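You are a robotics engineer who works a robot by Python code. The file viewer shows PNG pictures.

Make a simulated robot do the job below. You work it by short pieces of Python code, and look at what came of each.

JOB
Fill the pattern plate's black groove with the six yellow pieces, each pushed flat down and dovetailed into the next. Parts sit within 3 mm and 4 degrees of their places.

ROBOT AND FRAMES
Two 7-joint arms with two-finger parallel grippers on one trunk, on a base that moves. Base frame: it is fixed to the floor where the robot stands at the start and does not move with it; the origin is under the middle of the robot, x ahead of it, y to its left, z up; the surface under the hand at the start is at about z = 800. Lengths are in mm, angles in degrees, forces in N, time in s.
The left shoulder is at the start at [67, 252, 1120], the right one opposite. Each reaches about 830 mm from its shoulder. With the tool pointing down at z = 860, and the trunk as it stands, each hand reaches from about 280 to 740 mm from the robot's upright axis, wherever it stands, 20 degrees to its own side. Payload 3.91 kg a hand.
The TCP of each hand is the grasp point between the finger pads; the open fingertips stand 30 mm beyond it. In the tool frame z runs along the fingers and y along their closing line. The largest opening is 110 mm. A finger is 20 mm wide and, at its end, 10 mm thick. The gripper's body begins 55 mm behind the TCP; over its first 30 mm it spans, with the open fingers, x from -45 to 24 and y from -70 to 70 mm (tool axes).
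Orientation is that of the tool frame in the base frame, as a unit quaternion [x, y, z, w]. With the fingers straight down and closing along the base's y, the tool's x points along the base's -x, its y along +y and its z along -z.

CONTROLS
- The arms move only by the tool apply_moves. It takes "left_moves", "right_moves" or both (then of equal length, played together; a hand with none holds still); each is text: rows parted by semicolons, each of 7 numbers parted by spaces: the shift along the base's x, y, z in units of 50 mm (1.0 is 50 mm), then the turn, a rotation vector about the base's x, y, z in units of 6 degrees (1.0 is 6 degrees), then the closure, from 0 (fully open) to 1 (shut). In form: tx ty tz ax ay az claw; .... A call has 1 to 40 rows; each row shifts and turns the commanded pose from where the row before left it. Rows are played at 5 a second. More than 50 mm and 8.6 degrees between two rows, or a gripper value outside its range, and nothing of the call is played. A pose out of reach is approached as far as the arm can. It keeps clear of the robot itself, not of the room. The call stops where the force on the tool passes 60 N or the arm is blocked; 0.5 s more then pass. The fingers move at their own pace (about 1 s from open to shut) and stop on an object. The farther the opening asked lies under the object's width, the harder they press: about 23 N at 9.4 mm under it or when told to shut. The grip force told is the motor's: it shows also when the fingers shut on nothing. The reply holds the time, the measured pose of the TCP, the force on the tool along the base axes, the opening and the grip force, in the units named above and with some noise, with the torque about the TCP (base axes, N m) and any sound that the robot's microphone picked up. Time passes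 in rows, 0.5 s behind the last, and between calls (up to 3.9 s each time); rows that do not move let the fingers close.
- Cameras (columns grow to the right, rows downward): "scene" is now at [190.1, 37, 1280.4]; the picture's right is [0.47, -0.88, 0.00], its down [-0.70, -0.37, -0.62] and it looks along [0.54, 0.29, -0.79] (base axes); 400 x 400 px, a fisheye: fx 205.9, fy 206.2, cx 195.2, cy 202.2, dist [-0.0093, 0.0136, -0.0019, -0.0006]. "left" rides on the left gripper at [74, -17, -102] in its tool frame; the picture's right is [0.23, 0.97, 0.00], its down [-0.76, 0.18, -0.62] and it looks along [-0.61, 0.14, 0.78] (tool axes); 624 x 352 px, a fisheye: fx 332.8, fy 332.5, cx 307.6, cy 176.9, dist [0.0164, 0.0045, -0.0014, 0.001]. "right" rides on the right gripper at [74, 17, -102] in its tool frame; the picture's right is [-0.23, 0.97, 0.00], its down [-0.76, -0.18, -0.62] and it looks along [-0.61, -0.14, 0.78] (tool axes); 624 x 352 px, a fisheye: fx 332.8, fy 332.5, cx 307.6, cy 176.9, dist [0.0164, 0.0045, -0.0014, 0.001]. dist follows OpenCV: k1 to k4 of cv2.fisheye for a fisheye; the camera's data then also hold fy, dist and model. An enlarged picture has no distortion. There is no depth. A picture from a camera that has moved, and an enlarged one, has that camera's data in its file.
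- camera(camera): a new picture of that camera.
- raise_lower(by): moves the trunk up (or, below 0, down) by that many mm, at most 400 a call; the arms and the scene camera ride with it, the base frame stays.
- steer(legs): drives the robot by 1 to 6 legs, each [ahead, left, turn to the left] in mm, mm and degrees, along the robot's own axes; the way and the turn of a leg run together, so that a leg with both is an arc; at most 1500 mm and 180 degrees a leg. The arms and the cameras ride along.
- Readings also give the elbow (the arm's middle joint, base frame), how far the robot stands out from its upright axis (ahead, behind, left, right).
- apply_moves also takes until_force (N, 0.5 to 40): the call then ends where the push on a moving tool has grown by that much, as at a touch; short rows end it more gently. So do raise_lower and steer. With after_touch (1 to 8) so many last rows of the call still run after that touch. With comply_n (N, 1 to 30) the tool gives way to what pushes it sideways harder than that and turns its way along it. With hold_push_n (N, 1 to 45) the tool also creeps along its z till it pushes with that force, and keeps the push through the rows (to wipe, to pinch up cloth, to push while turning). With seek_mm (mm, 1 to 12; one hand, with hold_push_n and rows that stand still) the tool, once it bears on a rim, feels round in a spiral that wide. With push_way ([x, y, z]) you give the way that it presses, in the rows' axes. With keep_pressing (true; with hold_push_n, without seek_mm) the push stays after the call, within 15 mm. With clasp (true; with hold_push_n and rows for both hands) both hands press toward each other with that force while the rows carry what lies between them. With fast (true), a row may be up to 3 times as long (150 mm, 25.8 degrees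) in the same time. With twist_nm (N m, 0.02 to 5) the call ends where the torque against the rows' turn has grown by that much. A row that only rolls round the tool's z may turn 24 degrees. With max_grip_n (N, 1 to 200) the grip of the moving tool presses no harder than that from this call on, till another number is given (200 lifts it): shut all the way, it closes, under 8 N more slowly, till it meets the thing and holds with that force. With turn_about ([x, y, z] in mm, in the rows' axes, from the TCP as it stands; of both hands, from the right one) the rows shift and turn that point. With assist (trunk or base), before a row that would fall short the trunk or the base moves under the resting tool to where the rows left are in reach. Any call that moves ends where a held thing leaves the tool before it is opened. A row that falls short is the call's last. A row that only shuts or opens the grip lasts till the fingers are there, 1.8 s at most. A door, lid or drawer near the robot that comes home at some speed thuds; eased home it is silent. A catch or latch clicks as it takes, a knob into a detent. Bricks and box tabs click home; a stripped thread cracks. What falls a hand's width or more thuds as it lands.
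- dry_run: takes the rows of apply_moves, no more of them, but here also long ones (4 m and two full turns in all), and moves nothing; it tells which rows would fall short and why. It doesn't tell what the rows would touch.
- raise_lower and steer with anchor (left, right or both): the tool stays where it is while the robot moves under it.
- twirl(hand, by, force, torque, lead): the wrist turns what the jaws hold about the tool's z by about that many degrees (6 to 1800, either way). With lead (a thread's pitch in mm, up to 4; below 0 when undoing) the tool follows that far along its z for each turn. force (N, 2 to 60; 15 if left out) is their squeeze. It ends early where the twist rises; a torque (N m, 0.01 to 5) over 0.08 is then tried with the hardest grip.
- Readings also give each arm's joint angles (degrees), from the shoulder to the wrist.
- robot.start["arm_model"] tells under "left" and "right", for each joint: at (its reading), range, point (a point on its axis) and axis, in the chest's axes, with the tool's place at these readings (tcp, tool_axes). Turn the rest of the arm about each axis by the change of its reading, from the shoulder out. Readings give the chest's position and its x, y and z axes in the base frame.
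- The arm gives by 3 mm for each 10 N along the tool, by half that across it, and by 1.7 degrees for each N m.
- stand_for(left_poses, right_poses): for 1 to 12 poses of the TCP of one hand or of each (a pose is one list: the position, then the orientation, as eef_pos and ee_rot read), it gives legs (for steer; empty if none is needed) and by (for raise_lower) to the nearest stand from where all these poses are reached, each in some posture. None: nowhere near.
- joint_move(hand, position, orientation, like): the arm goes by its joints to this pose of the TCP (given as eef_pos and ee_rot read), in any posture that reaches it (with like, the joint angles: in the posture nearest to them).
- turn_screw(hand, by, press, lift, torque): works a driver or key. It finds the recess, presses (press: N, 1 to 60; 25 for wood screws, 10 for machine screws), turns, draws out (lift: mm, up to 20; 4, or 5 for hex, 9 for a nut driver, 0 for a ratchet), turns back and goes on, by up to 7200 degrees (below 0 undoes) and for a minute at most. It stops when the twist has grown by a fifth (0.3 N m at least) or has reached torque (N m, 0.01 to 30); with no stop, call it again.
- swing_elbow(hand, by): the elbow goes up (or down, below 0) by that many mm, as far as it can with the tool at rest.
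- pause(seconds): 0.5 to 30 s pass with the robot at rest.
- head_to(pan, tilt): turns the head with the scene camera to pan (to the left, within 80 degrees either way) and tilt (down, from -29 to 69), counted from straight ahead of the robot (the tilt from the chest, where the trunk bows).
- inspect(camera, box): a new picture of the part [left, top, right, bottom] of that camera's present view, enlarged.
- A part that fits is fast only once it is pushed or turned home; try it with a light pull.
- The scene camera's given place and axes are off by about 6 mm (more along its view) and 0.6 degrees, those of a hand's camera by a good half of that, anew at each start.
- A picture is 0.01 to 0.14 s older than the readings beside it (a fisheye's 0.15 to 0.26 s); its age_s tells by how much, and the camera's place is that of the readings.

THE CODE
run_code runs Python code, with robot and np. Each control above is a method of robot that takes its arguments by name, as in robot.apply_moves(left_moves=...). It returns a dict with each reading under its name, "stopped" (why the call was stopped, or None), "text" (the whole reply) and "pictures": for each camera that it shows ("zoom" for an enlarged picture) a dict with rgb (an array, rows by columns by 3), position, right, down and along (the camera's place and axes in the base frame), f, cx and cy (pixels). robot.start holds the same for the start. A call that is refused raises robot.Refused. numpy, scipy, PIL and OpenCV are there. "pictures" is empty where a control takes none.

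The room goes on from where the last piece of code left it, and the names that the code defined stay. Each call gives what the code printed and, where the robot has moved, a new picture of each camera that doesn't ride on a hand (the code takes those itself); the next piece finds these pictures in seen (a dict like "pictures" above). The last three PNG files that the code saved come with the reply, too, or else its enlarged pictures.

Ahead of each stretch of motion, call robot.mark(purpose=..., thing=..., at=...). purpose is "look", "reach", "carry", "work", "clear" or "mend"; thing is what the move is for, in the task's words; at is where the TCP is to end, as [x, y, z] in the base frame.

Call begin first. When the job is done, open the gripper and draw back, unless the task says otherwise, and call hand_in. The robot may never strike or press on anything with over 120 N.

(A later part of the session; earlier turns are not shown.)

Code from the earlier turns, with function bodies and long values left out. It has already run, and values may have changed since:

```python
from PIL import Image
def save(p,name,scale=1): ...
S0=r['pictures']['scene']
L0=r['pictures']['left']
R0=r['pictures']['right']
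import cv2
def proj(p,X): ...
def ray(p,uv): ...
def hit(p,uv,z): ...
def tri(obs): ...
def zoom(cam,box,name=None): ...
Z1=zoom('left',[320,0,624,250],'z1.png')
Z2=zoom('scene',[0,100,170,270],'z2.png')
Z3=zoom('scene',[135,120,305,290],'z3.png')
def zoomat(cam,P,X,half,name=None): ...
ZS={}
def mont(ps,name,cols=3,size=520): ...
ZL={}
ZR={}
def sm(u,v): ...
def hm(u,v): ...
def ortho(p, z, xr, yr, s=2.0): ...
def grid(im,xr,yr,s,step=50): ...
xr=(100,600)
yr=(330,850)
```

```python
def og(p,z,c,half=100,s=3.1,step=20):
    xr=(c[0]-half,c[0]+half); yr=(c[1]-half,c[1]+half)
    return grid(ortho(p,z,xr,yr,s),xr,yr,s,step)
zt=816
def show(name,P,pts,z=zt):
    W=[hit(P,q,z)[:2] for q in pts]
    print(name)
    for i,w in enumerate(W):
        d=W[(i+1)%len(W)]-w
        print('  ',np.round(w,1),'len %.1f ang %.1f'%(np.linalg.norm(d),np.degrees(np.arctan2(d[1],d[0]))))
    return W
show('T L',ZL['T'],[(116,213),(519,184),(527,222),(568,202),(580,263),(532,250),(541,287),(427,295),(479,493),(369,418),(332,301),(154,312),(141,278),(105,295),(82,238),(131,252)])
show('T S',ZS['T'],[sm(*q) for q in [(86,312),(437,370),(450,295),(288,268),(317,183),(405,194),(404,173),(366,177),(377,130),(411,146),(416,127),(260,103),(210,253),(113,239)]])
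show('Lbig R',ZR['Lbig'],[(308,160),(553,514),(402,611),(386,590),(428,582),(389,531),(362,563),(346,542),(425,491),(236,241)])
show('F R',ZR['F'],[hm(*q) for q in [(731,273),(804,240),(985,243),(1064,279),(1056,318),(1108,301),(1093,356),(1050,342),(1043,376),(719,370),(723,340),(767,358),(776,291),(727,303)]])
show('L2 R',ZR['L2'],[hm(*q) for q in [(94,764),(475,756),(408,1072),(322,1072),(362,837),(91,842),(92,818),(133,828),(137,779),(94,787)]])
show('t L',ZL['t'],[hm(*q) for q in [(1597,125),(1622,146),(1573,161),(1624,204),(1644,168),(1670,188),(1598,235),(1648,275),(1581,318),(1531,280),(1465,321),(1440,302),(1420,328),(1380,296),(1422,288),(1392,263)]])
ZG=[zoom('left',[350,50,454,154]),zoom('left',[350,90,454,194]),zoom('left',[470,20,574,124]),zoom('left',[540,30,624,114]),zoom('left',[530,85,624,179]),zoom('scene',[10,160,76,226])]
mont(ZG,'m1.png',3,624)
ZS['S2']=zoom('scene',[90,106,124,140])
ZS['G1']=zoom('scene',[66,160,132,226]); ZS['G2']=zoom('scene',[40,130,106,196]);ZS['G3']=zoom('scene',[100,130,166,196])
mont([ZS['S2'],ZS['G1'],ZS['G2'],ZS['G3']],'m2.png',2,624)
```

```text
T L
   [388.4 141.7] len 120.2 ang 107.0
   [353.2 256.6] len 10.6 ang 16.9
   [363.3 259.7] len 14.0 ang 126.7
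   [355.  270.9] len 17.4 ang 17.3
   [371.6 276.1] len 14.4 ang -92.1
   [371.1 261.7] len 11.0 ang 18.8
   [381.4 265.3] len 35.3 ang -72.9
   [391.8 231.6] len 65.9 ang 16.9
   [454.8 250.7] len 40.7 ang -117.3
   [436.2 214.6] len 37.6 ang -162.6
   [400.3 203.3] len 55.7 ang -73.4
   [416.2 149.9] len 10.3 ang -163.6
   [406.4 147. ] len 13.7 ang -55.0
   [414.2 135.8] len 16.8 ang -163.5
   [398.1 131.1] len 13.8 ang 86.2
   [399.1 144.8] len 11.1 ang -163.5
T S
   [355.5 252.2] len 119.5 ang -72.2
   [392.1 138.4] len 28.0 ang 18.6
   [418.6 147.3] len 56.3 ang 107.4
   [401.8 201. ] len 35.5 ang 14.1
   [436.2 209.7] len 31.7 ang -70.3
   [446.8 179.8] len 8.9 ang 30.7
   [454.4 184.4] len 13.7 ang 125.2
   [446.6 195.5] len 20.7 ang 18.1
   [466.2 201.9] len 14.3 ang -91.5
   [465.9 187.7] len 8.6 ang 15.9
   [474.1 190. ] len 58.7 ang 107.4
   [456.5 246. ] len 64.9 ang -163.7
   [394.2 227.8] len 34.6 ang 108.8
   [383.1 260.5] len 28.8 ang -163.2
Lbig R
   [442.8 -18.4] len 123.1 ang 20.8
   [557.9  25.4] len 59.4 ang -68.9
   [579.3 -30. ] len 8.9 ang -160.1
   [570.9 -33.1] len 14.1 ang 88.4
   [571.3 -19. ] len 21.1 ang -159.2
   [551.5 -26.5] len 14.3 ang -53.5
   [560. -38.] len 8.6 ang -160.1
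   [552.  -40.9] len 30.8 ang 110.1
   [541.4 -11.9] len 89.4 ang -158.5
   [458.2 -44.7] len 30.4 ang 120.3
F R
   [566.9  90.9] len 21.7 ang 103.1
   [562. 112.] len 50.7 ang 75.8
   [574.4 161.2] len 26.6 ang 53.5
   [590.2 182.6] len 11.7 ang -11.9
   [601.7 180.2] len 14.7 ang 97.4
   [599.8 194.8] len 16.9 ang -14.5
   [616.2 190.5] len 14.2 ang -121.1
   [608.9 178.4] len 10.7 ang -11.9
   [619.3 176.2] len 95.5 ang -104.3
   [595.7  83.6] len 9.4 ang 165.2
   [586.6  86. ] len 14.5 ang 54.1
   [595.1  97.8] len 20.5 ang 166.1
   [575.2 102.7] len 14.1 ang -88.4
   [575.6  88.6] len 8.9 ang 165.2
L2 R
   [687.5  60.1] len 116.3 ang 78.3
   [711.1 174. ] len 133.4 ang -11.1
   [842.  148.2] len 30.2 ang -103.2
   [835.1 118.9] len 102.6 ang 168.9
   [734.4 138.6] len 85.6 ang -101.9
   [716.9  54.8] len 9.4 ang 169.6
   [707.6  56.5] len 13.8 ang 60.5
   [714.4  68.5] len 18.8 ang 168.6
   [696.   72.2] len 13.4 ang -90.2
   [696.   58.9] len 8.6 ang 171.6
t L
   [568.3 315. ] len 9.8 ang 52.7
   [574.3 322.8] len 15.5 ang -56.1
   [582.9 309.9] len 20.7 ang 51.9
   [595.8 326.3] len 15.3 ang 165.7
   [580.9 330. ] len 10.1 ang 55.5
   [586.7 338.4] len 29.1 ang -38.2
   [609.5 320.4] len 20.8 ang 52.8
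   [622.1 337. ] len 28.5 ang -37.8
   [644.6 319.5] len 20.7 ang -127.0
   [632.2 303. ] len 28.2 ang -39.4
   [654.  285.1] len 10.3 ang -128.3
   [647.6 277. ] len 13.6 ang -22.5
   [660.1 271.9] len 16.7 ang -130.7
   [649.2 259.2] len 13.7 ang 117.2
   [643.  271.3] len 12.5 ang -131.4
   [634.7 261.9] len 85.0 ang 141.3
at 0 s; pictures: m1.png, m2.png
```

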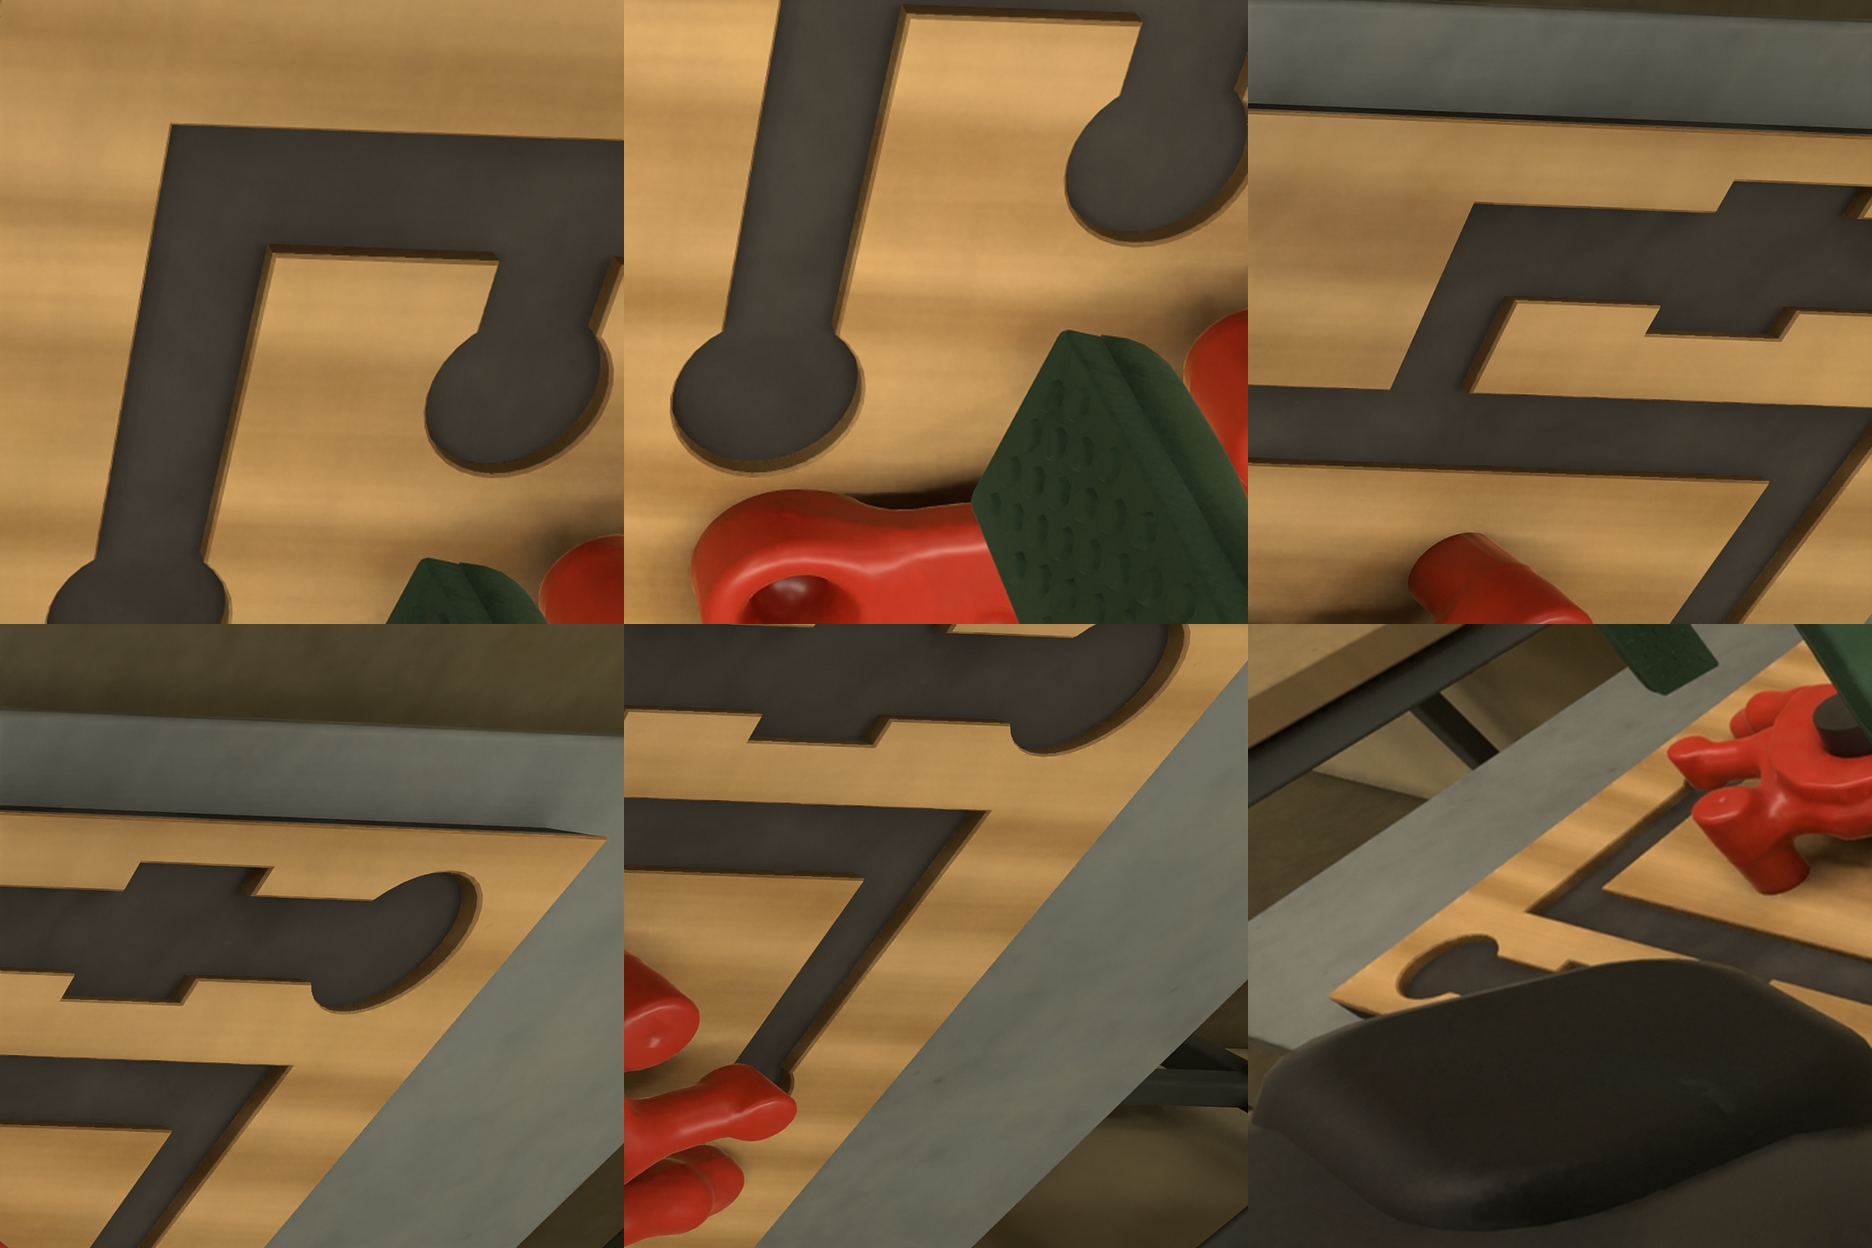

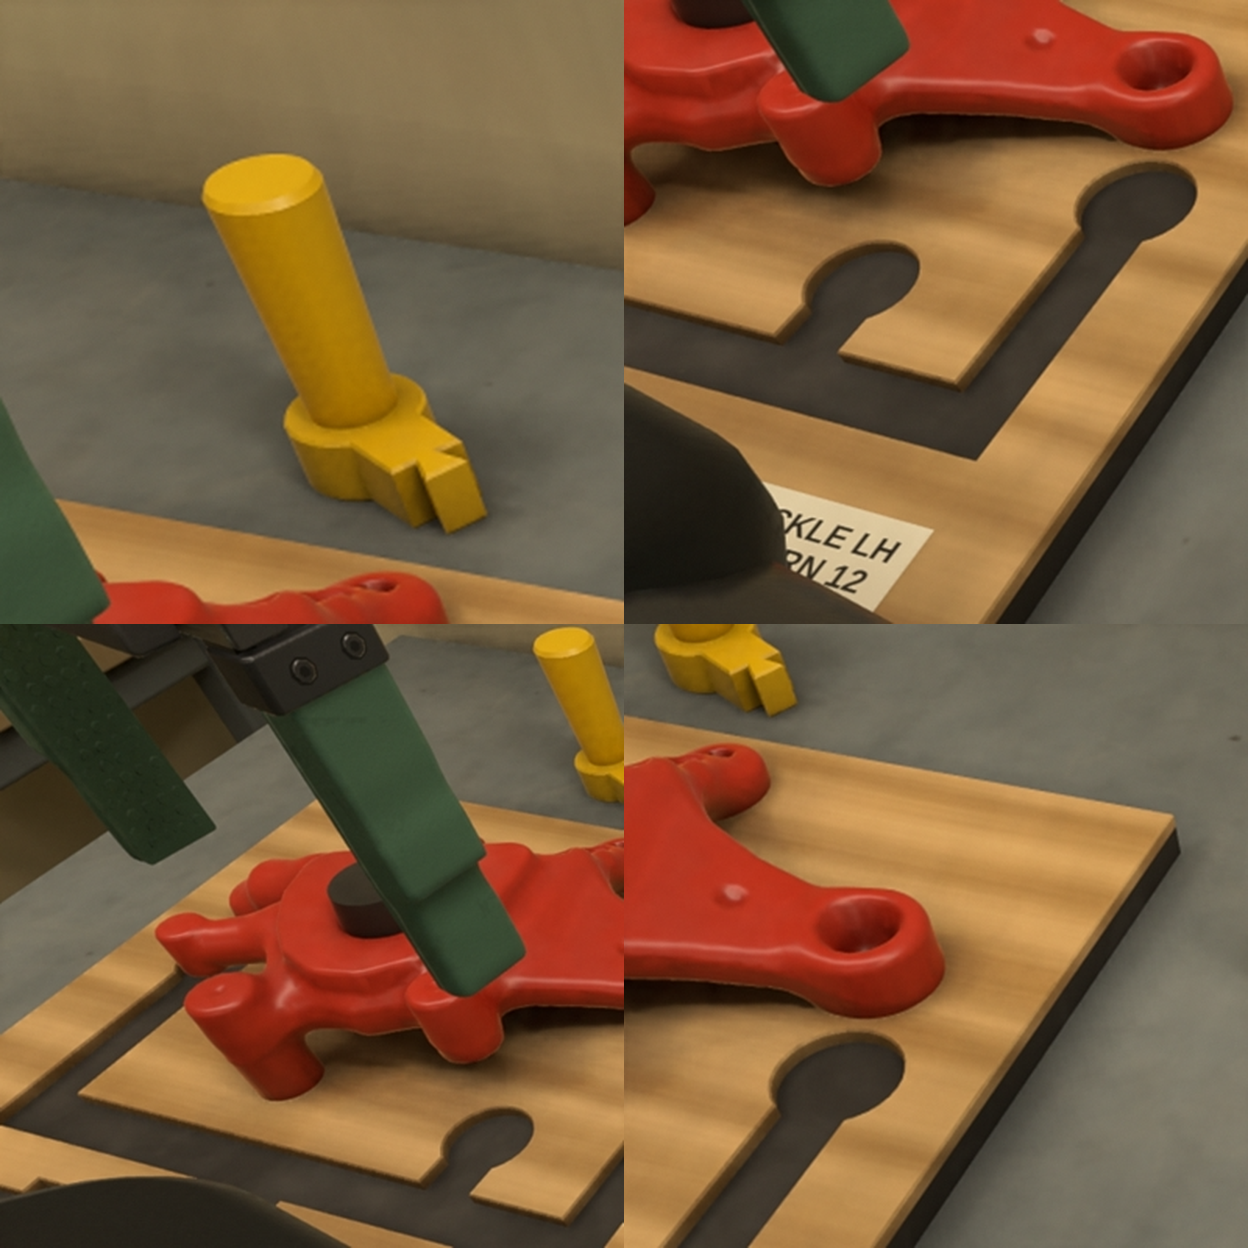

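```python
lib=r'''
import numpy as np, cv2
from scipy.spatial.transform import Rotation as Rot
from scipy.spatial import ConvexHull
from scipy.ndimage import map_coordinates, gaussian_filter1d
def prism(poly,z0,z1,c=0.0,ch=None):
    P=np.array(poly,float); n=len(P)
    A=np.sum(P[:,0]*np.roll(P[:,1],-1)-P[:,1]*np.roll(P[:,0],-1))
    out=[np.c_[P,np.full(n,z0)],np.c_[P,np.full(n,z1-c)]]
    if c>0:
        E=np.roll(P,-1,0)-P; E/=np.linalg.norm(E,axis=1)[:,None]
        N=np.c_[-E[:,1],E[:,0]]*np.sign(A); Np=np.roll(N,1,0)
        Q=P+c*(N+Np)/(1+np.sum(N*Np,1))[:,None]
        out.append(np.c_[Q,np.full(n,z1)])
    return np.vstack(out)
def rect(a0,a1,b0,b1): return [(a0,b0),(a1,b0),(a1,b1),(a0,b1)]
_an=np.arange(48)*2*np.pi/48
def lathe(a,b,prof): return np.vstack([np.c_[a+r*np.cos(_an),b+r*np.sin(_an),np.full(48,z)] for r,z in prof])
CH=0.9
def solids(n,q):
    # piece-local frame: same axes as the plate; origin see ORG
    w=q['w']; H=q['H']
    def bar(a0,a1,b0,b1): return [prism(rect(a0,a1,b0,b1),0,H,CH)]
    def tail(a,b,s): return [prism([(a-q['tn'],b),(a+q['tn'],b),(a+q['te'],b+s*q['tl']),(a-q['te'],b+s*q['tl'])],0,H,CH)]
    def sock(a,b,s): return [prism([(a+k*w,b),(a+k*q['sn'],b),(a+k*q['se'],b-s*q['sl']),(a+k*w,b-s*q['sl'])],0,H,CH) for k in (1,-1)]
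    def riser(a,b,k):
        c=q[k+'c']
        return [lathe(a,b,[(q[k+'R'],0),(q[k+'R'],H-CH),(q[k+'R']-CH,H)]),lathe(a,b,[(q[k+'r0'],H),(q[k+'r1'],q[k+'h']-c),(q[k+'r1']-c,q[k+'h'])])]
    sl=q['sl']
    if n=='T': return bar(-w,w,q['T0'],q['T1'])+tail(0,q['T0'],-1)+tail(0,q['T1'],1)+bar(q['row']-w,0,-w,w)+bar(q['row']-w,q['row']+w,-w+.01,q['T2']-sl)+sock(q['row'],q['T2'],1)
    if n=='t': return bar(-w,w,q['t0'],q['t1']-sl)+tail(0,q['t0'],-1)+sock(0,q['t1'],1)+bar(0,q['ta'],-w,w)+riser(q['ta'],0,'t')
    if n=='B': return bar(-w,q['Ba'],-w,w)+bar(-w+.01,w,0,q['B1']-sl)+sock(0,q['B1'],1)+riser(q['Ba'],0,'B')
    if n=='L': return bar(-w,q['La'],-w,w)+bar(-w+.01,w,q['L0']+sl,0)+sock(0,q['L0'],-1)+riser(q['La'],0,'L')
    if n=='F': return bar(-w,w,q['F0'],q['F1']-sl)+tail(0,q['F0'],-1)+sock(0,q['F1'],1)+bar(-q['Fa'],q['Fa'],-q['Fb'],q['Fb'])+[prism(rect(-q['Fa2'],q['Fa2'],-q['Fb2'],q['Fb2']),H,q['Fh'],2.5)]
    if n=='S': return bar(-w,w,q['S0'],0)+tail(0,q['S0'],-1)+riser(0,0,'S')
def ORG(n,q): return {'T':(0,0),'t':(0,q['tb']),'B':(0,q['Bb']),'L':(0,q['Lb']),'F':(q['row'],q['Fpos']),'S':(q['row'],q['Sb'])}[n]
def groove(q):
    g=q['g']; W=q['w']+g; row=q['row']
    def arc(a,b,R,d0):
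        h=np.arcsin(W/R); t=np.linspace(d0+h,d0+2*np.pi-h,33); return list(zip(a+R*np.cos(t),b+R*np.sin(t)))
    P=[(-W,q['Bb']-W)]+arc(q['Ba'],q['Bb'],q['BR']+g,np.pi)+[(W,q['Bb']+W),(W,q['tb']-W)]+arc(q['ta'],q['tb'],q['tR']+g,np.pi)+[(W,q['tb']+W),(W,q['Lb']-W)]+arc(q['La'],q['Lb'],q['LR']+g,np.pi)
    f0=q['Fpos']-q['Fb']-g; f1=q['Fpos']+q['Fb']+g; fa=q['Fa']+g
    P+=[(-W,q['Lb']+W),(-W,W),(row+W,W),(row+W,f0),(row+fa,f0),(row+fa,f1),(row+W,f1)]+arc(row,q['Sb'],q['SR']+g,-np.pi/2)+[(row-W,f1),(row-fa,f1),(row-fa,f0),(row-W,f0),(row-W,-W),(-W,-W)]
    return np.array(P)  # counter-clockwise
def verts(n,q):
    if n=='G':
        P=groove(q); m=len(P); E=np.roll(P,-1,0)-P; E/=np.linalg.norm(E,axis=1)[:,None]
        N=np.c_[E[:,1],-E[:,0]]; Np=np.roll(N,1,0); c=q['gc']
        Q=P+c*(N+Np)/(1+np.sum(N*Np,1))[:,None]
        return np.vstack([np.c_[P,np.zeros(m)],np.c_[P,np.full(m,q['D']-c)],np.c_[Q,np.full(m,q['D'])]])
    return np.vstack(solids(n,q))
def rv(v): return cv2.Rodrigues(np.radians(np.array(v,float)))[0]
def pose(k,q):
    R=rv([q.get(k+'.rx',0),q.get(k+'.ry',0),0])@rv([0,0,q[k+'.th']])
    return R,np.array([q[k+'.x'],q[k+'.y'],q.get(k+'.z',q['G.z'] if k.endswith('_in') else q['zt'])])
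def camof(p,q):
    R=np.array([p['right'],p['down'],p['along']]).T; o=np.array(p['position'],float); c=p['cam']; s=p['shot']
    o=o+R@np.array([q[c+'.t%d'%i] for i in range(3)]); R=R@rv([q[c+'.r%d'%i] for i in range(3)])
    if s+'.t0' in q:
        o=o+np.array([q[s+'.t%d'%i] for i in range(3)]); R=rv([q[s+'.r%d'%i] for i in range(3)])@R
    d=dict(p); d.update(position=o,right=R[:,0],down=R[:,1],along=R[:,2]); return d
def samples(p,n,k,q,step=7):
    C=camof(p,q); R,t=pose(k,q); V=verts(n,q)@R.T+t; U=proj(C,V); out=[]
    front=(V-C['position'])@C['along']>15
    Hh,Ww=p['rgb'].shape[:2]
    def seg(i,j,nrm):
        if not(front[i] and front[j]): return []
        L=np.linalg.norm(U[j]-U[i])
        if L<2.0 or L>2e4: return []
        m=max(1,int(L/step)); ts=(np.arange(m)+.5)/m
        X=U[i]+ts[:,None]*(U[j]-U[i])
        X=X[(X[:,0]>6)&(X[:,0]<Ww-7)&(X[:,1]>6)&(X[:,1]<Hh-7)]
        return [(i,j,x,nrm) for x in X]
    if n=='G':
        m=len(V)//3; top=U[m:2*m].astype(np.float32); fl=U[:m].astype(np.float32); allf=front.all()
        for i in range(m):
            j=(i+1)%m; e=V[j]-V[i]; N=np.array([e[1],-e[0],0]); N/=np.linalg.norm(N)
            v=C['position']-V[i+m]; s=v@N/v[2]
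            if abs(s)<0.03: continue
            o=0 if s<0 else (m if s<1 else 2*m)
            d=U[j+o]-U[i+o]; nr=np.array([d[1],-d[0]])/max(np.linalg.norm(d),1e-9)
            mid=(V[i+o]+V[j+o])/2
            if (proj(C,mid+N)-proj(C,mid))@nr<0: nr=-nr
            for sm_ in seg(i+o,j+o,-nr):
                if (not allf) or cv2.pointPolygonTest(top if o==0 else fl,tuple(map(float,sm_[2])),True)>-0.2: out.append(sm_)
        return out
    if not front.all(): return out
    So=solids(n,q); off=np.cumsum([0]+[len(s) for s in So]); Hs=[ConvexHull(U[off[a]:off[a+1]]) for a in range(len(So))]
    for a,h in enumerate(Hs):
        for (i,j),eq in zip(h.simplices,h.equations):
            for s in seg(i+off[a],j+off[a],eq[:2]):
                x=s[2]+2.5*eq[:2]; x2=s[2]+0.7*eq[:2]
                if all((g.equations[:,:2]@x+g.equations[:,2]).max()>1.5 and (g.equations[:,:2]@x2+g.equations[:,2]).max()>0 for b,g in enumerate(Hs) if b!=a): out.append(s)
    return out
def measure(p,n,k,q,rng=12,step=7,smin=0.45,drop=0.12):
    S=samples(p,n,k,q,step)
    if not S: return None
    im=np.asarray(p['rgb'],float); X=np.array([s[2] for s in S]); N=np.array([s[3] for s in S])
    ts=np.arange(-rng-4,rng+4.01,.5); G=X[:,None,:]+ts[None,:,None]*N[:,None,:]
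    col=np.stack([map_coordinates(im[...,c],[G[...,1],G[...,0]],order=1,mode='nearest') for c in range(3)],-1)
    cs=gaussian_filter1d(col,1.2,axis=1)
    sat=(cs[...,0]-cs[...,2])/(cs[...,0]+8); gr=cs[...,1]/(cs[...,0]+1)
    I=[];J=[];M=[]; d=6
    for a in range(len(S)):
        si=sat[a,:-2*d]; so=sat[a,2*d:]; gi=gr[a,:-2*d]; go=gr[a,2*d:]
        if n=='G': ok=(si>0.36)&(so<0.33)&(gi>.55)&(gi<.86)&(go<1.0)&(cs[a,2*d:,0]<125)&~((si>0.72)&(cs[a,:-2*d,0]>100))
        else: ok=(si>smin)&(gi>.6)&(gi<.97)&(go<1.06)
        sc=np.where(ok&(si-so>drop),(sat[a,d-3:-d-3]-sat[a,d+3:len(ts)-d+3])*(1-0.4*np.abs(ts[d:-d])/rng),-1)
        b=int(np.argmax(sc))
        if sc[b]<0.04 or b==0 or b==len(sc)-1: continue
        b+=d
        ci=col[a,b-7:b-4].mean(0); co=col[a,b+5:b+8].mean(0); dv=ci-co
        if np.linalg.norm(dv)<14: continue
        f=(col[a,b-5:b+6]-co)@dv/(dv@dv)-.5
        z=np.where((f[:-1]>0)&(f[1:]<=0))[0]
        if len(z)==0: continue
        z=z[np.argmin(abs(z-4.5))]; tt=ts[b-5+z]+.5*f[z]/(f[z]-f[z+1])
        x=X[a]+tt*N[a]
        if 'mask' in p and not p['mask'][int(np.clip(x[1],0,im.shape[0]-1)),int(np.clip(x[0],0,im.shape[1]-1))]: continue
        I.append(S[a][0]);J.append(S[a][1]);M.append(x)
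    if len(I)<3: return None
    return dict(p=p,n=n,k=k,I=np.array(I),J=np.array(J),M=np.array(M),tot=len(S))
class Spy(dict):
    def __init__(s,d): super().__init__(d); s.used=set()
    def __getitem__(s,k): s.used.add(k); return dict.__getitem__(s,k)
    def get(s,k,d=None): s.used.add(k); return dict.get(s,k,d)
def resid(m,q):
    C=camof(m['p'],q); R,t=pose(m['k'],q); V=verts(m['n'],q)@R.T+t
    A=proj(C,V[m['I']]); B=proj(C,V[m['J']]); d=B-A; e=m['M']-A
    return (d[:,0]*e[:,1]-d[:,1]*e[:,0])/np.linalg.norm(d,axis=1)
def solve(ms,q,free,prior,it=4,sc=1.0,sig=2.0):
    idx={k:i for i,k in enumerate(free)}; deps=[]
    for m in ms:
        s=Spy(q); resid(m,s); deps.append([k for k in s.used if k in idx])
    for _ in range(it):
        A=np.zeros((len(free),)*2); b=np.zeros(len(free))
        for m,dp in zip(ms,deps):
            if not dp: continue
            r=resid(m,q); Jm=[]
            for k in dp:
                v=q[k]; q[k]=v+1e-3; Jm.append((resid(m,q)-r)/1e-3); q[k]=v
            Jm=np.array(Jm).T; w=1/(1+(r/sc)**2)/sig**2; ii=[idx[k] for k in dp]
            A[np.ix_(ii,ii)]+=Jm.T@(Jm*w[:,None]); b[ii]-=Jm.T@(w*r)
        for k,i in idx.items():
            mu,s=prior.get(k,(q[k],20.)); A[i,i]+=1/s**2; b[i]+=(mu-q[k])/s**2
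        dx=np.linalg.solve(A,b)
        for k,i in idx.items(): q[k]+=dx[i]
    return dict(zip(free,np.sqrt(np.diag(np.linalg.inv(A)))))
def overlay(p,items,q,ms=None,size=624):
    im=np.asarray(p['rgb']).astype(np.uint8); s=size/im.shape[1]; im=cv2.resize(im,None,fx=s,fy=s,interpolation=cv2.INTER_CUBIC)
    for n,k in items:
        for x in samples(p,n,k,q,5): cv2.circle(im,tuple(int(v) for v in np.round(((x[2]+.5)*s-.5)*16)),14,(0,0,255) if n!='G' else (0,255,255),-1,cv2.LINE_AA,4)
    for m in (ms or []):
        if m['p'] is p:
            for x in m['M']: cv2.circle(im,tuple(int(v) for v in np.round(((x+.5)*s-.5)*16)),12,(255,0,0),-1,cv2.LINE_AA,4)
    return im
'''
exec(lib)
q=dict(w=15,H=22,tn=4.2,te=8.7,tl=13,sn=6,se=10.3,sl=13.5,row=-66,T0=-50,T1=70.5,T2=44,t0=-42.5,t1=43,ta=53,tR=22.5,tr0=20.5,tr1=17.5,th=85,tc=3,
 Ba=131,B1=44,BR=25.5,Br0=23.5,Br1=20,Bh=72,Bc=3,La=137,L0=-101,LR=22.5,Lr0=20.5,Lr1=17.5,Lh=75,Lc=3,F0=-50,F1=46,Fa=25,Fb=25,Fa2=23,Fb2=23,Fh=36,
 S0=-46,SR=25.5,Sr0=15,Sr1=19,Sh=115,Sc=2.5,tb=-93.3,Bb=-182,Lb=175,Fpos=97.6,Sb=193.7,g=1.2,D=7,gc=0.8)
shape=list(q.keys()); prior={k:(q[k],4.) for k in shape}
for k in ('th','Bh','Lh','Sh','La'): prior[k]=(q[k],15)
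for k in ('tc','Bc','Lc','Sc'): prior[k]=(q[k],.5)
prior['gc']=(.8,.2)
q['zt']=795; prior['zt']=(798,6)
camk=[]
for c,st,sr in (('scene',5,.5),('left',2.5,.3),('right',2.5,.3)):
    for i in range(3):
        q[f'{c}.t{i}']=0;q[f'{c}.r{i}']=0;prior[f'{c}.t{i}']=(0,st);prior[f'{c}.r{i}']=(0,sr);camk+=[f'{c}.t{i}',f'{c}.r{i}']
def setpose(k,loc,world,th):
    t=np.array(world[:2])-rv([0,0,th])[:2,:2]@np.array(loc); q[k+'.x'],q[k+'.y'],q[k+'.th']=t[0],t[1],th
setpose('G',(0,0),(321.8,650),11); q['G.z']=808
setpose('T',(15,70.5),(388.4,141.7),197)
setpose('B',(-15,-15),(557.9,25.4),201)
setpose('L',(-15,15),(711.1,174),-11.5)
setpose('F',(15,-50),(590.2,182.6),166)
setpose('t',(-15,43),(568.3,315),52)
sp=lambda u,v:((u+.5)*400/624-.5,(v+.5)*400/624-.5)
a=hit(ZS['S2'],sp(428,477),817);b=hit(ZS['S2'],sp(468,461),817); c=hit(ZS['S2'],sp(354,408),817);print(a,b,c)
d=(a+b)/2-c; setpose('S',(0,0),c,np.degrees(np.arctan2(d[1],d[0]))+90)
for p in list(ZS.values())+[ZG[5],S0,Z2,Z3]: p['cam']='scene';p['shot']='s0'
for p in list(ZL.values())+ZG[:5]+[L0,Z1]: p['cam']='left';p['shot']='l0'
for p in list(ZR.values())+[R0]: p['cam']='right';p['shot']='r0'
OBS=[(ZS['T'],'T','T'),(ZS['Lbig'],'B','B'),(ZS['F'],'F','F'),(ZS['L2'],'L','L'),(ZS['t'],'t','t'),(ZS['S'],'S','S'),(ZL['T'],'T','T'),(ZL['Lbig'],'B','B'),(ZL['t'],'t','t'),(ZR['Lbig'],'B','B'),(ZR['F'],'F','F'),(ZR['L2'],'L','L'),(ZR['t'],'t','t')]+[(p,'G','G') for p in ZG+[ZS['G1']]]
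posek=[k+e for k in 'GTBLFtS' for e in ('.x','.y','.th')]+['G.z','zt']
def meas(obs,rng,**kw): return [m for m in (measure(p,n,k,q,rng,**kw) for p,n,k in obs) if m]
import time;t0=time.time()
for rng,sc,fr in ((25,8,posek+camk),(20,5,posek+camk+['th','Bh','Lh','Sh','La']),(12,3,posek+camk+shape),(8,1.5,posek+camk+shape),(4,.8,posek+camk+shape)):
    ms=meas(OBS,rng); sd=solve(ms,q,fr,prior,3,sc)
print(time.time()-t0)
def rep(ms):
    for m in ms: print(m['p']['shot'],m['k'],len(m['I']),'/',m['tot'],'med %.2f'%np.median(abs(resid(m,q))),end=' | ')
    print()
rep(ms)
print(', '.join('%s %.2f(%.2f)'%(k,q[k],sd[k]) for k in sd))
mont([overlay(p,[(n,k)],q,ms) for p,n,k in OBS[:9]],'m1.png',3,520)
mont([overlay(p,[(n,k)],q,ms) for p,n,k in OBS[9:]],'m2.png',4,480)
```

```text
[682.54495686 715.08672286 817.        ] [697.03838159 709.71446131 817.        ] [704.04275708 771.43354329 817.        ]
4.163809776306152
s0 T 174 / 174 med 0.14 | s0 B 129 / 129 med 0.14 | s0 F 80 / 80 med 0.22 | s0 L 139 / 139 med 0.27 | s0 t 116 / 116 med 0.19 | s0 S 65 / 65 med 0.12 | l0 T 250 / 277 med 0.10 | l0 B 169 / 169 med 0.18 | l0 t 194 / 201 med 0.18 | r0 B 214 / 215 med 0.08 | r0 F 165 / 165 med 0.19 | r0 L 220 / 257 med 0.22 | r0 t 156 / 176 med 0.12 | l0 G 276 / 276 med 0.15 | l0 G 209 / 209 med 0.16 | l0 G 349 / 363 med 0.16 | l0 G 229 / 251 med 0.21 | l0 G 238 / 288 med 0.13 | s0 G 108 / 188 med 0.31 | s0 G 165 / 165 med 0.13 | 
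G.x 319.31(2.24), G.y 647.20(3.19), G.th 10.99(0.18), T.x 377.80(1.76), T.y 212.54(1.72), T.th 196.90(0.19), B.x 550.66(2.36), B.y 5.73(2.17), B.th 201.16(0.20), L.x 722.03(3.09), L.y 154.73(2.19), L.th -11.53(0.20), F.x 593.15(2.47), F.y 129.26(1.97), F.th 165.74(0.21), t.x 604.49(2.54), t.y 298.93(2.06), t.th 51.29(0.22), S.x 706.23(3.65), S.y 789.07(4.39), S.th -14.37(1.35), G.z 811.38(2.94), zt 797.26(2.98), scene.t0 2.90(1.85), scene.r0 0.14(0.06), scene.t1 3.06(1.84), scene.r1 -0.81(0.13), scene.t2 -5.82(1.86), scene.r2 0.48(0.15), left.t0 0.98(1.90), left.r0 0.20(0.06), left.t1 -0.68(1.74), left.r1 -0.22(0.12), left.t2 -1.27(1.66), left.r2 0.05(0.15), right.t0 1.24(1.83), right.r0 -0.10(0.09), right.t1 1.08(1.82), right.r1 -0.15(0.14), right.t2 2.29(1.64), right.r2 -0.12(0.15), w 14.66(0.10), H 22.88(0.21), tn 4.32(0.24), te 8.49(0.14), tl 13.11(0.17), sn 5.57(0.18), se 9.83(0.29), sl 13.09(0.23), row -65.36(0.39), T0 -49.93(0.35), T1 70.04(0.45), T2 44.83(0.37), t0 -42.93(0.33), t1 41.84(0.31), ta 52.37(0.32), tR 22.72(0.15), tr0 20.11(0.23), tr1 16.93(0.17), th 83.22(0.73), tc 3.08(0.49), Ba 128.82(0.77), B1 44.85(0.33), BR 25.70(0.17), Br0 22.90(0.43), Br1 19.93(0.19), Bh 73.43(0.73), Bc 3.05(0.49), La 135.11(0.91), L0 -100.24(0.63), LR 22.69(0.19), Lr0 20.08(0.46), Lr1 16.67(0.66), Lh 73.27(0.89), Lc 3.03(0.49), F0 -49.80(0.38), F1 44.87(0.34), Fa 24.79(0.17), Fb 24.71(0.19), Fa2 22.94(0.48), Fb2 22.98(0.30), Fh 39.33(0.87), S0 -48.40(2.20), SR 25.77(0.20), Sr0 15.62(0.95), Sr1 19.86(0.75), Sh 107.97(1.07), Sc 2.49(0.49), tb -92.74(0.58), Bb -181.40(1.09), Lb 171.59(1.05), Fpos 95.94(0.61), Sb 191.85(1.19), g 1.05(0.06), D 7.38(0.26), gc 0.79(0.20)
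at 0 s; pictures: m1.png, m2.png
```

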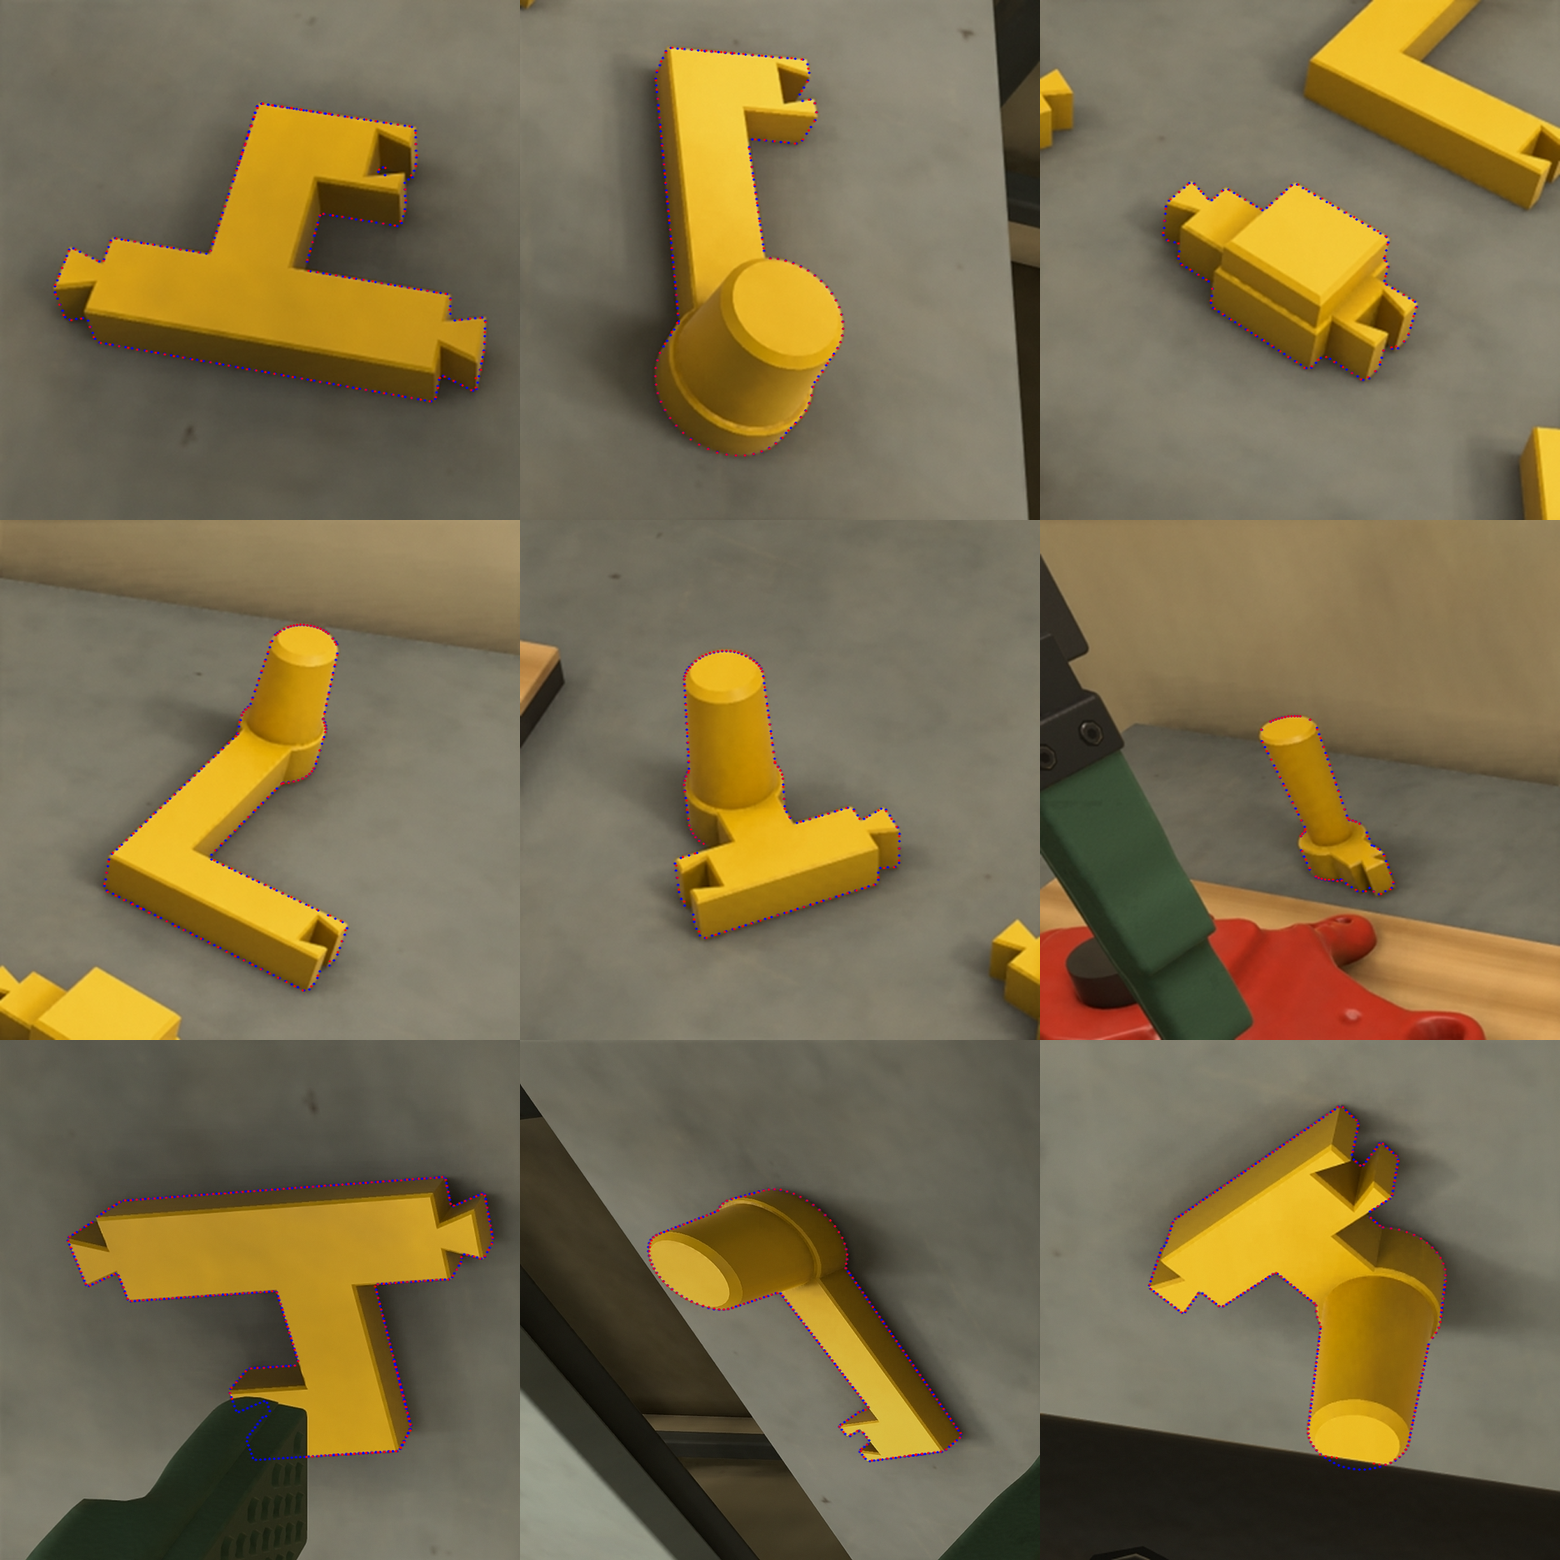

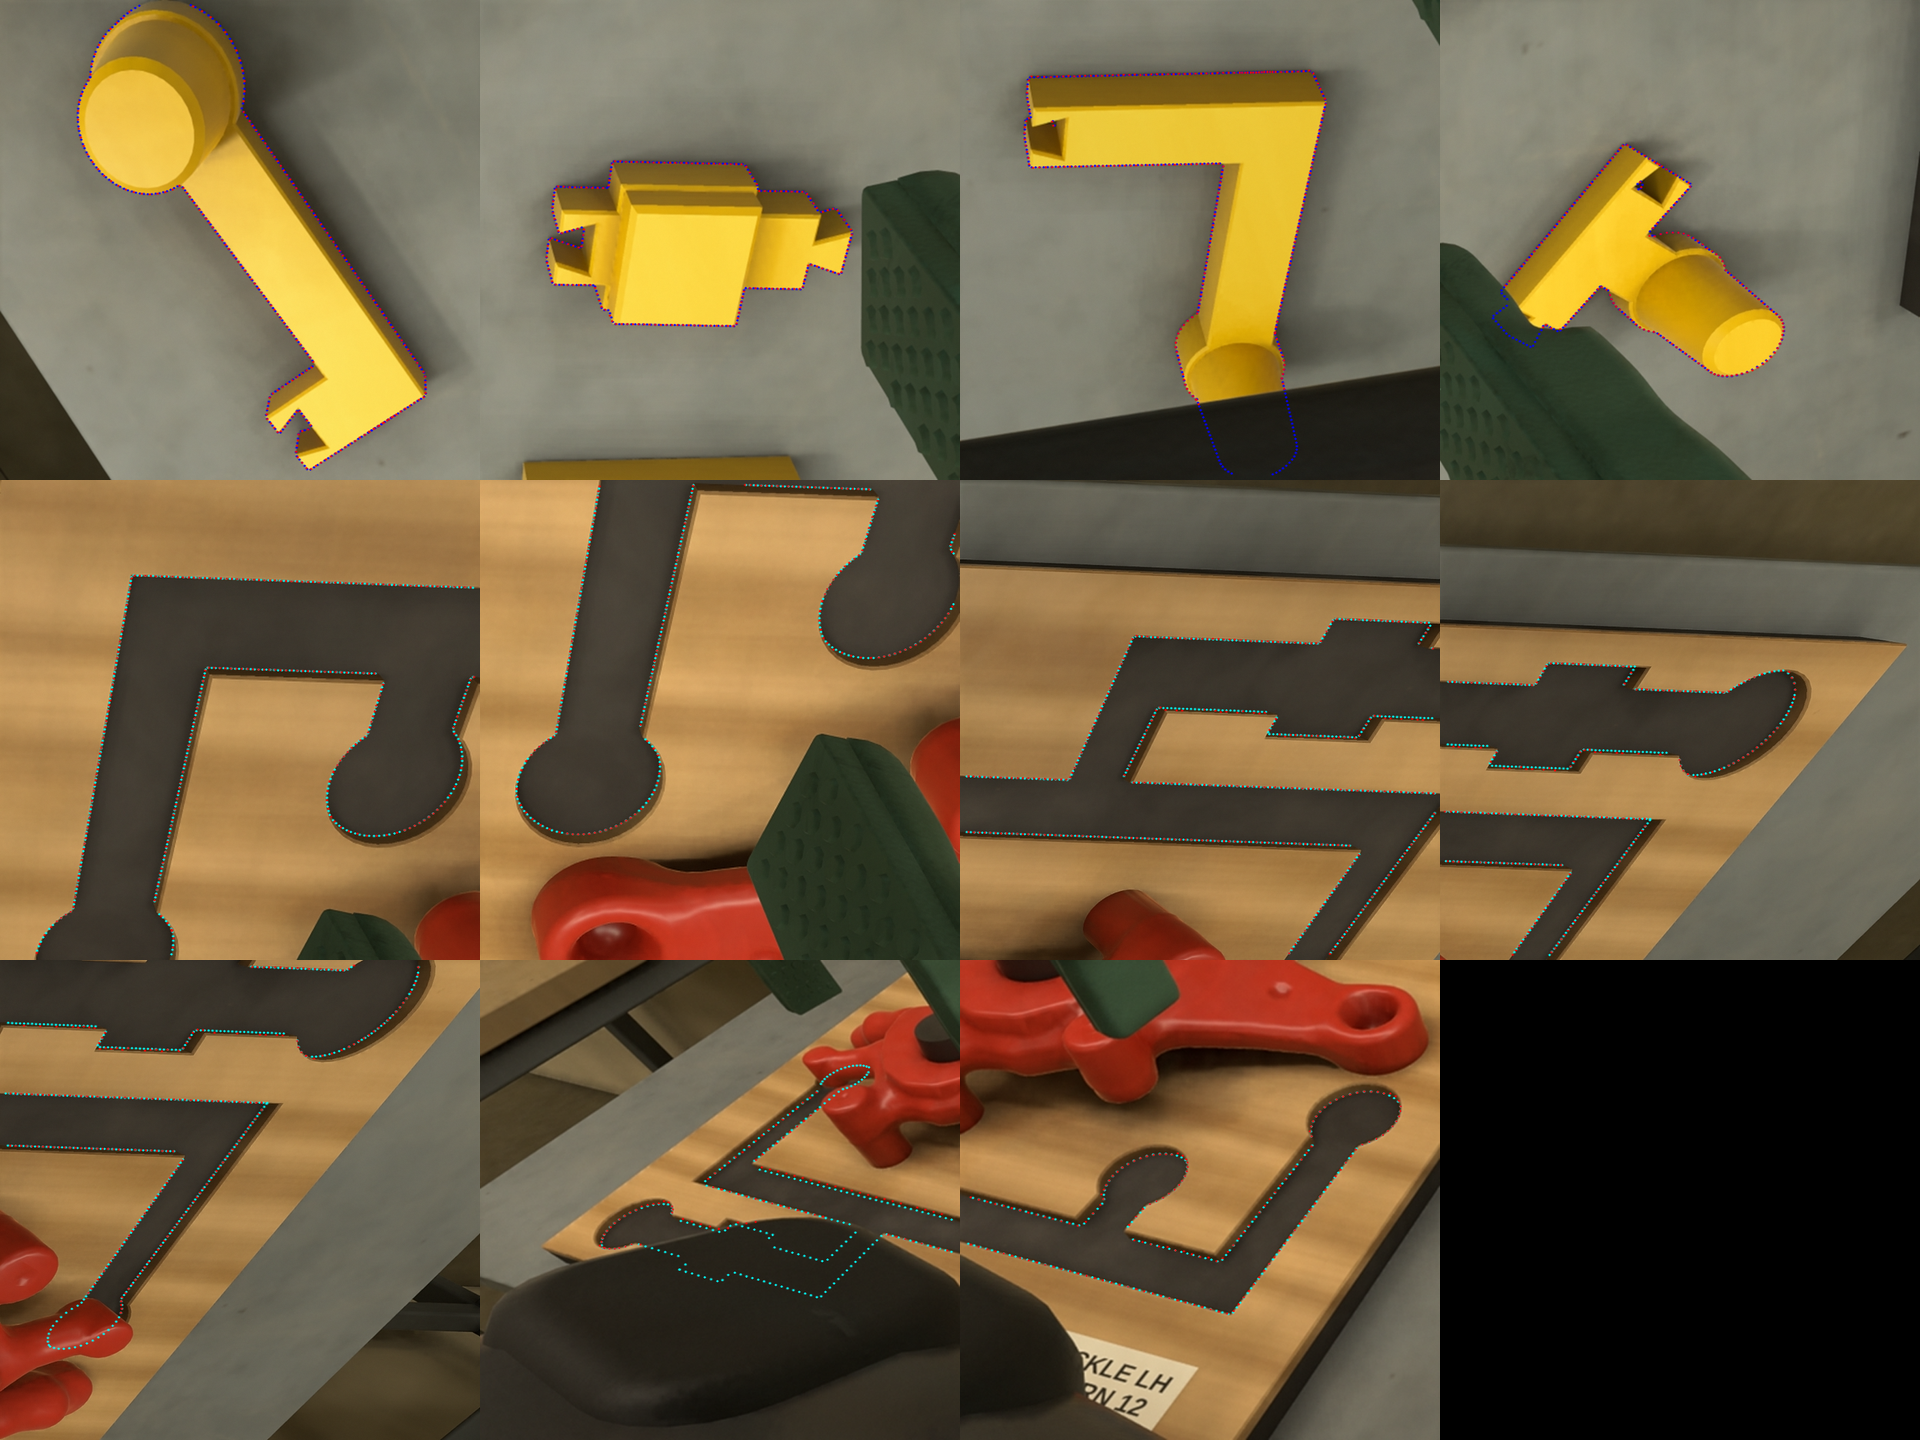

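```python
R0m=np.diag([-1.,1,-1])
def Rtool(psi): return rv([0,0,psi])@R0m
def quat(R): return Rot.from_matrix(R).as_quat()
def P7(p,R): return [float(x) for x in list(p)+list(quat(R))]
GR={'B':((87,0,40),0),'T':((-30,0,40),0),'F':((0,-2,42),90),'t':((30,0,40),-90),'L':((68,0,40),180),'S':((0,0,70),180)}
def pickpose(n):
    R,t=pose(n,q); return R@np.array(GR[n][0],float)+t,Rtool(q[n+'.th']+GR[n][1])
def target(n):
    R,t=pose('G',q); return R,R@np.array(list(ORG(n,q))+[0.])+t
def placepose(n):
    R,t=target(n); return R@np.array(GR[n][0],float)+t,Rtool(q['G.th']+GR[n][1])
U=rv([0,0,11])
for n in GR: print(n,np.round(pickpose(n)[0]),np.round(placepose(n)[0]),'uv',np.round(U.T@pickpose(n)[0]),np.round(U.T@placepose(n)[0]))
def sf(**k):
    try:
        r=robot.stand_for(**k); print(r['text'])
    except Exception as e: print('ERR',e)
sf(left_poses=[P7(*pickpose('L'))])
sf(right_poses=[P7(*pickpose('L'))])
sf(left_poses=[P7(*pickpose('L'))],right_poses=[P7(*pickpose('F'))])
sf(left_poses=[P7(*pickpose('S'))])
sf(left_poses=[P7(*pickpose('L')),P7(*placepose('L'))])
sf(left_poses=[P7(*pickpose('S')),P7(*placepose('S')),P7(*placepose('L'))],right_poses=[P7(*f(n)) for n in 'BTt' for f in (pickpose,placepose)]+[P7(*placepose('F'))])
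sf(left_poses=[P7(*f(n)) for n in 'LFS' for f in (pickpose,placepose)],right_poses=[P7(*f(n)) for n in 'Bt' for f in (pickpose,placepose)])
a=zoom('scene',[170,250,330,400]); b=zoom('left',[0,0,624,40]); c=zoom('right',[0,0,624,40])
mont([a,b,c],'m1.png',3,624)
for p in (b,c): print(p['f'],p['cx'],p['cy'])
```

```text
B [470. -26. 837.] [439. 486. 851.] uv [ 456. -115.  837.] [524. 393. 851.]
T [407. 221. 837.] [290. 641. 851.] uv [441. 140. 837.] [407. 574. 851.]
F [594. 131. 839.] [237. 727. 853.] uv [608.  16. 839.] [372. 668. 853.]
t [623. 322. 837.] [366. 562. 851.] uv [673. 197. 837.] [467. 482. 851.]
L [789. 141. 837.] [353. 829. 851.] uv [801. -12. 837.] [505. 746. 851.]
S [706. 789. 867.] [219. 823. 881.] uv [844. 640. 867.] [372. 766. 881.]
legs: [[75.0, 0.0, 0.0], [0.0, 0.0, -30.0]]
by: -100.0
legs: [[150.0, 150.0, 0.0], [0.0, 0.0, 30.0]]
by: 0.0
legs: [[150.0, 150.0, 0.0], [0.0, 0.0, -15.0]]
by: 0.0
legs: [[150.0, 300.0, 0.0], [0.0, 0.0, -15.0]]
by: 0.0
legs: [[75.0, 150.0, 0.0], [0.0, 0.0, -30.0]]
by: -100.0
legs: None
by: None
legs: None
by: None
204.1 303.1 437.5
204.1 303.1 437.5
at 0 s; pictures: scene, m1.png
```

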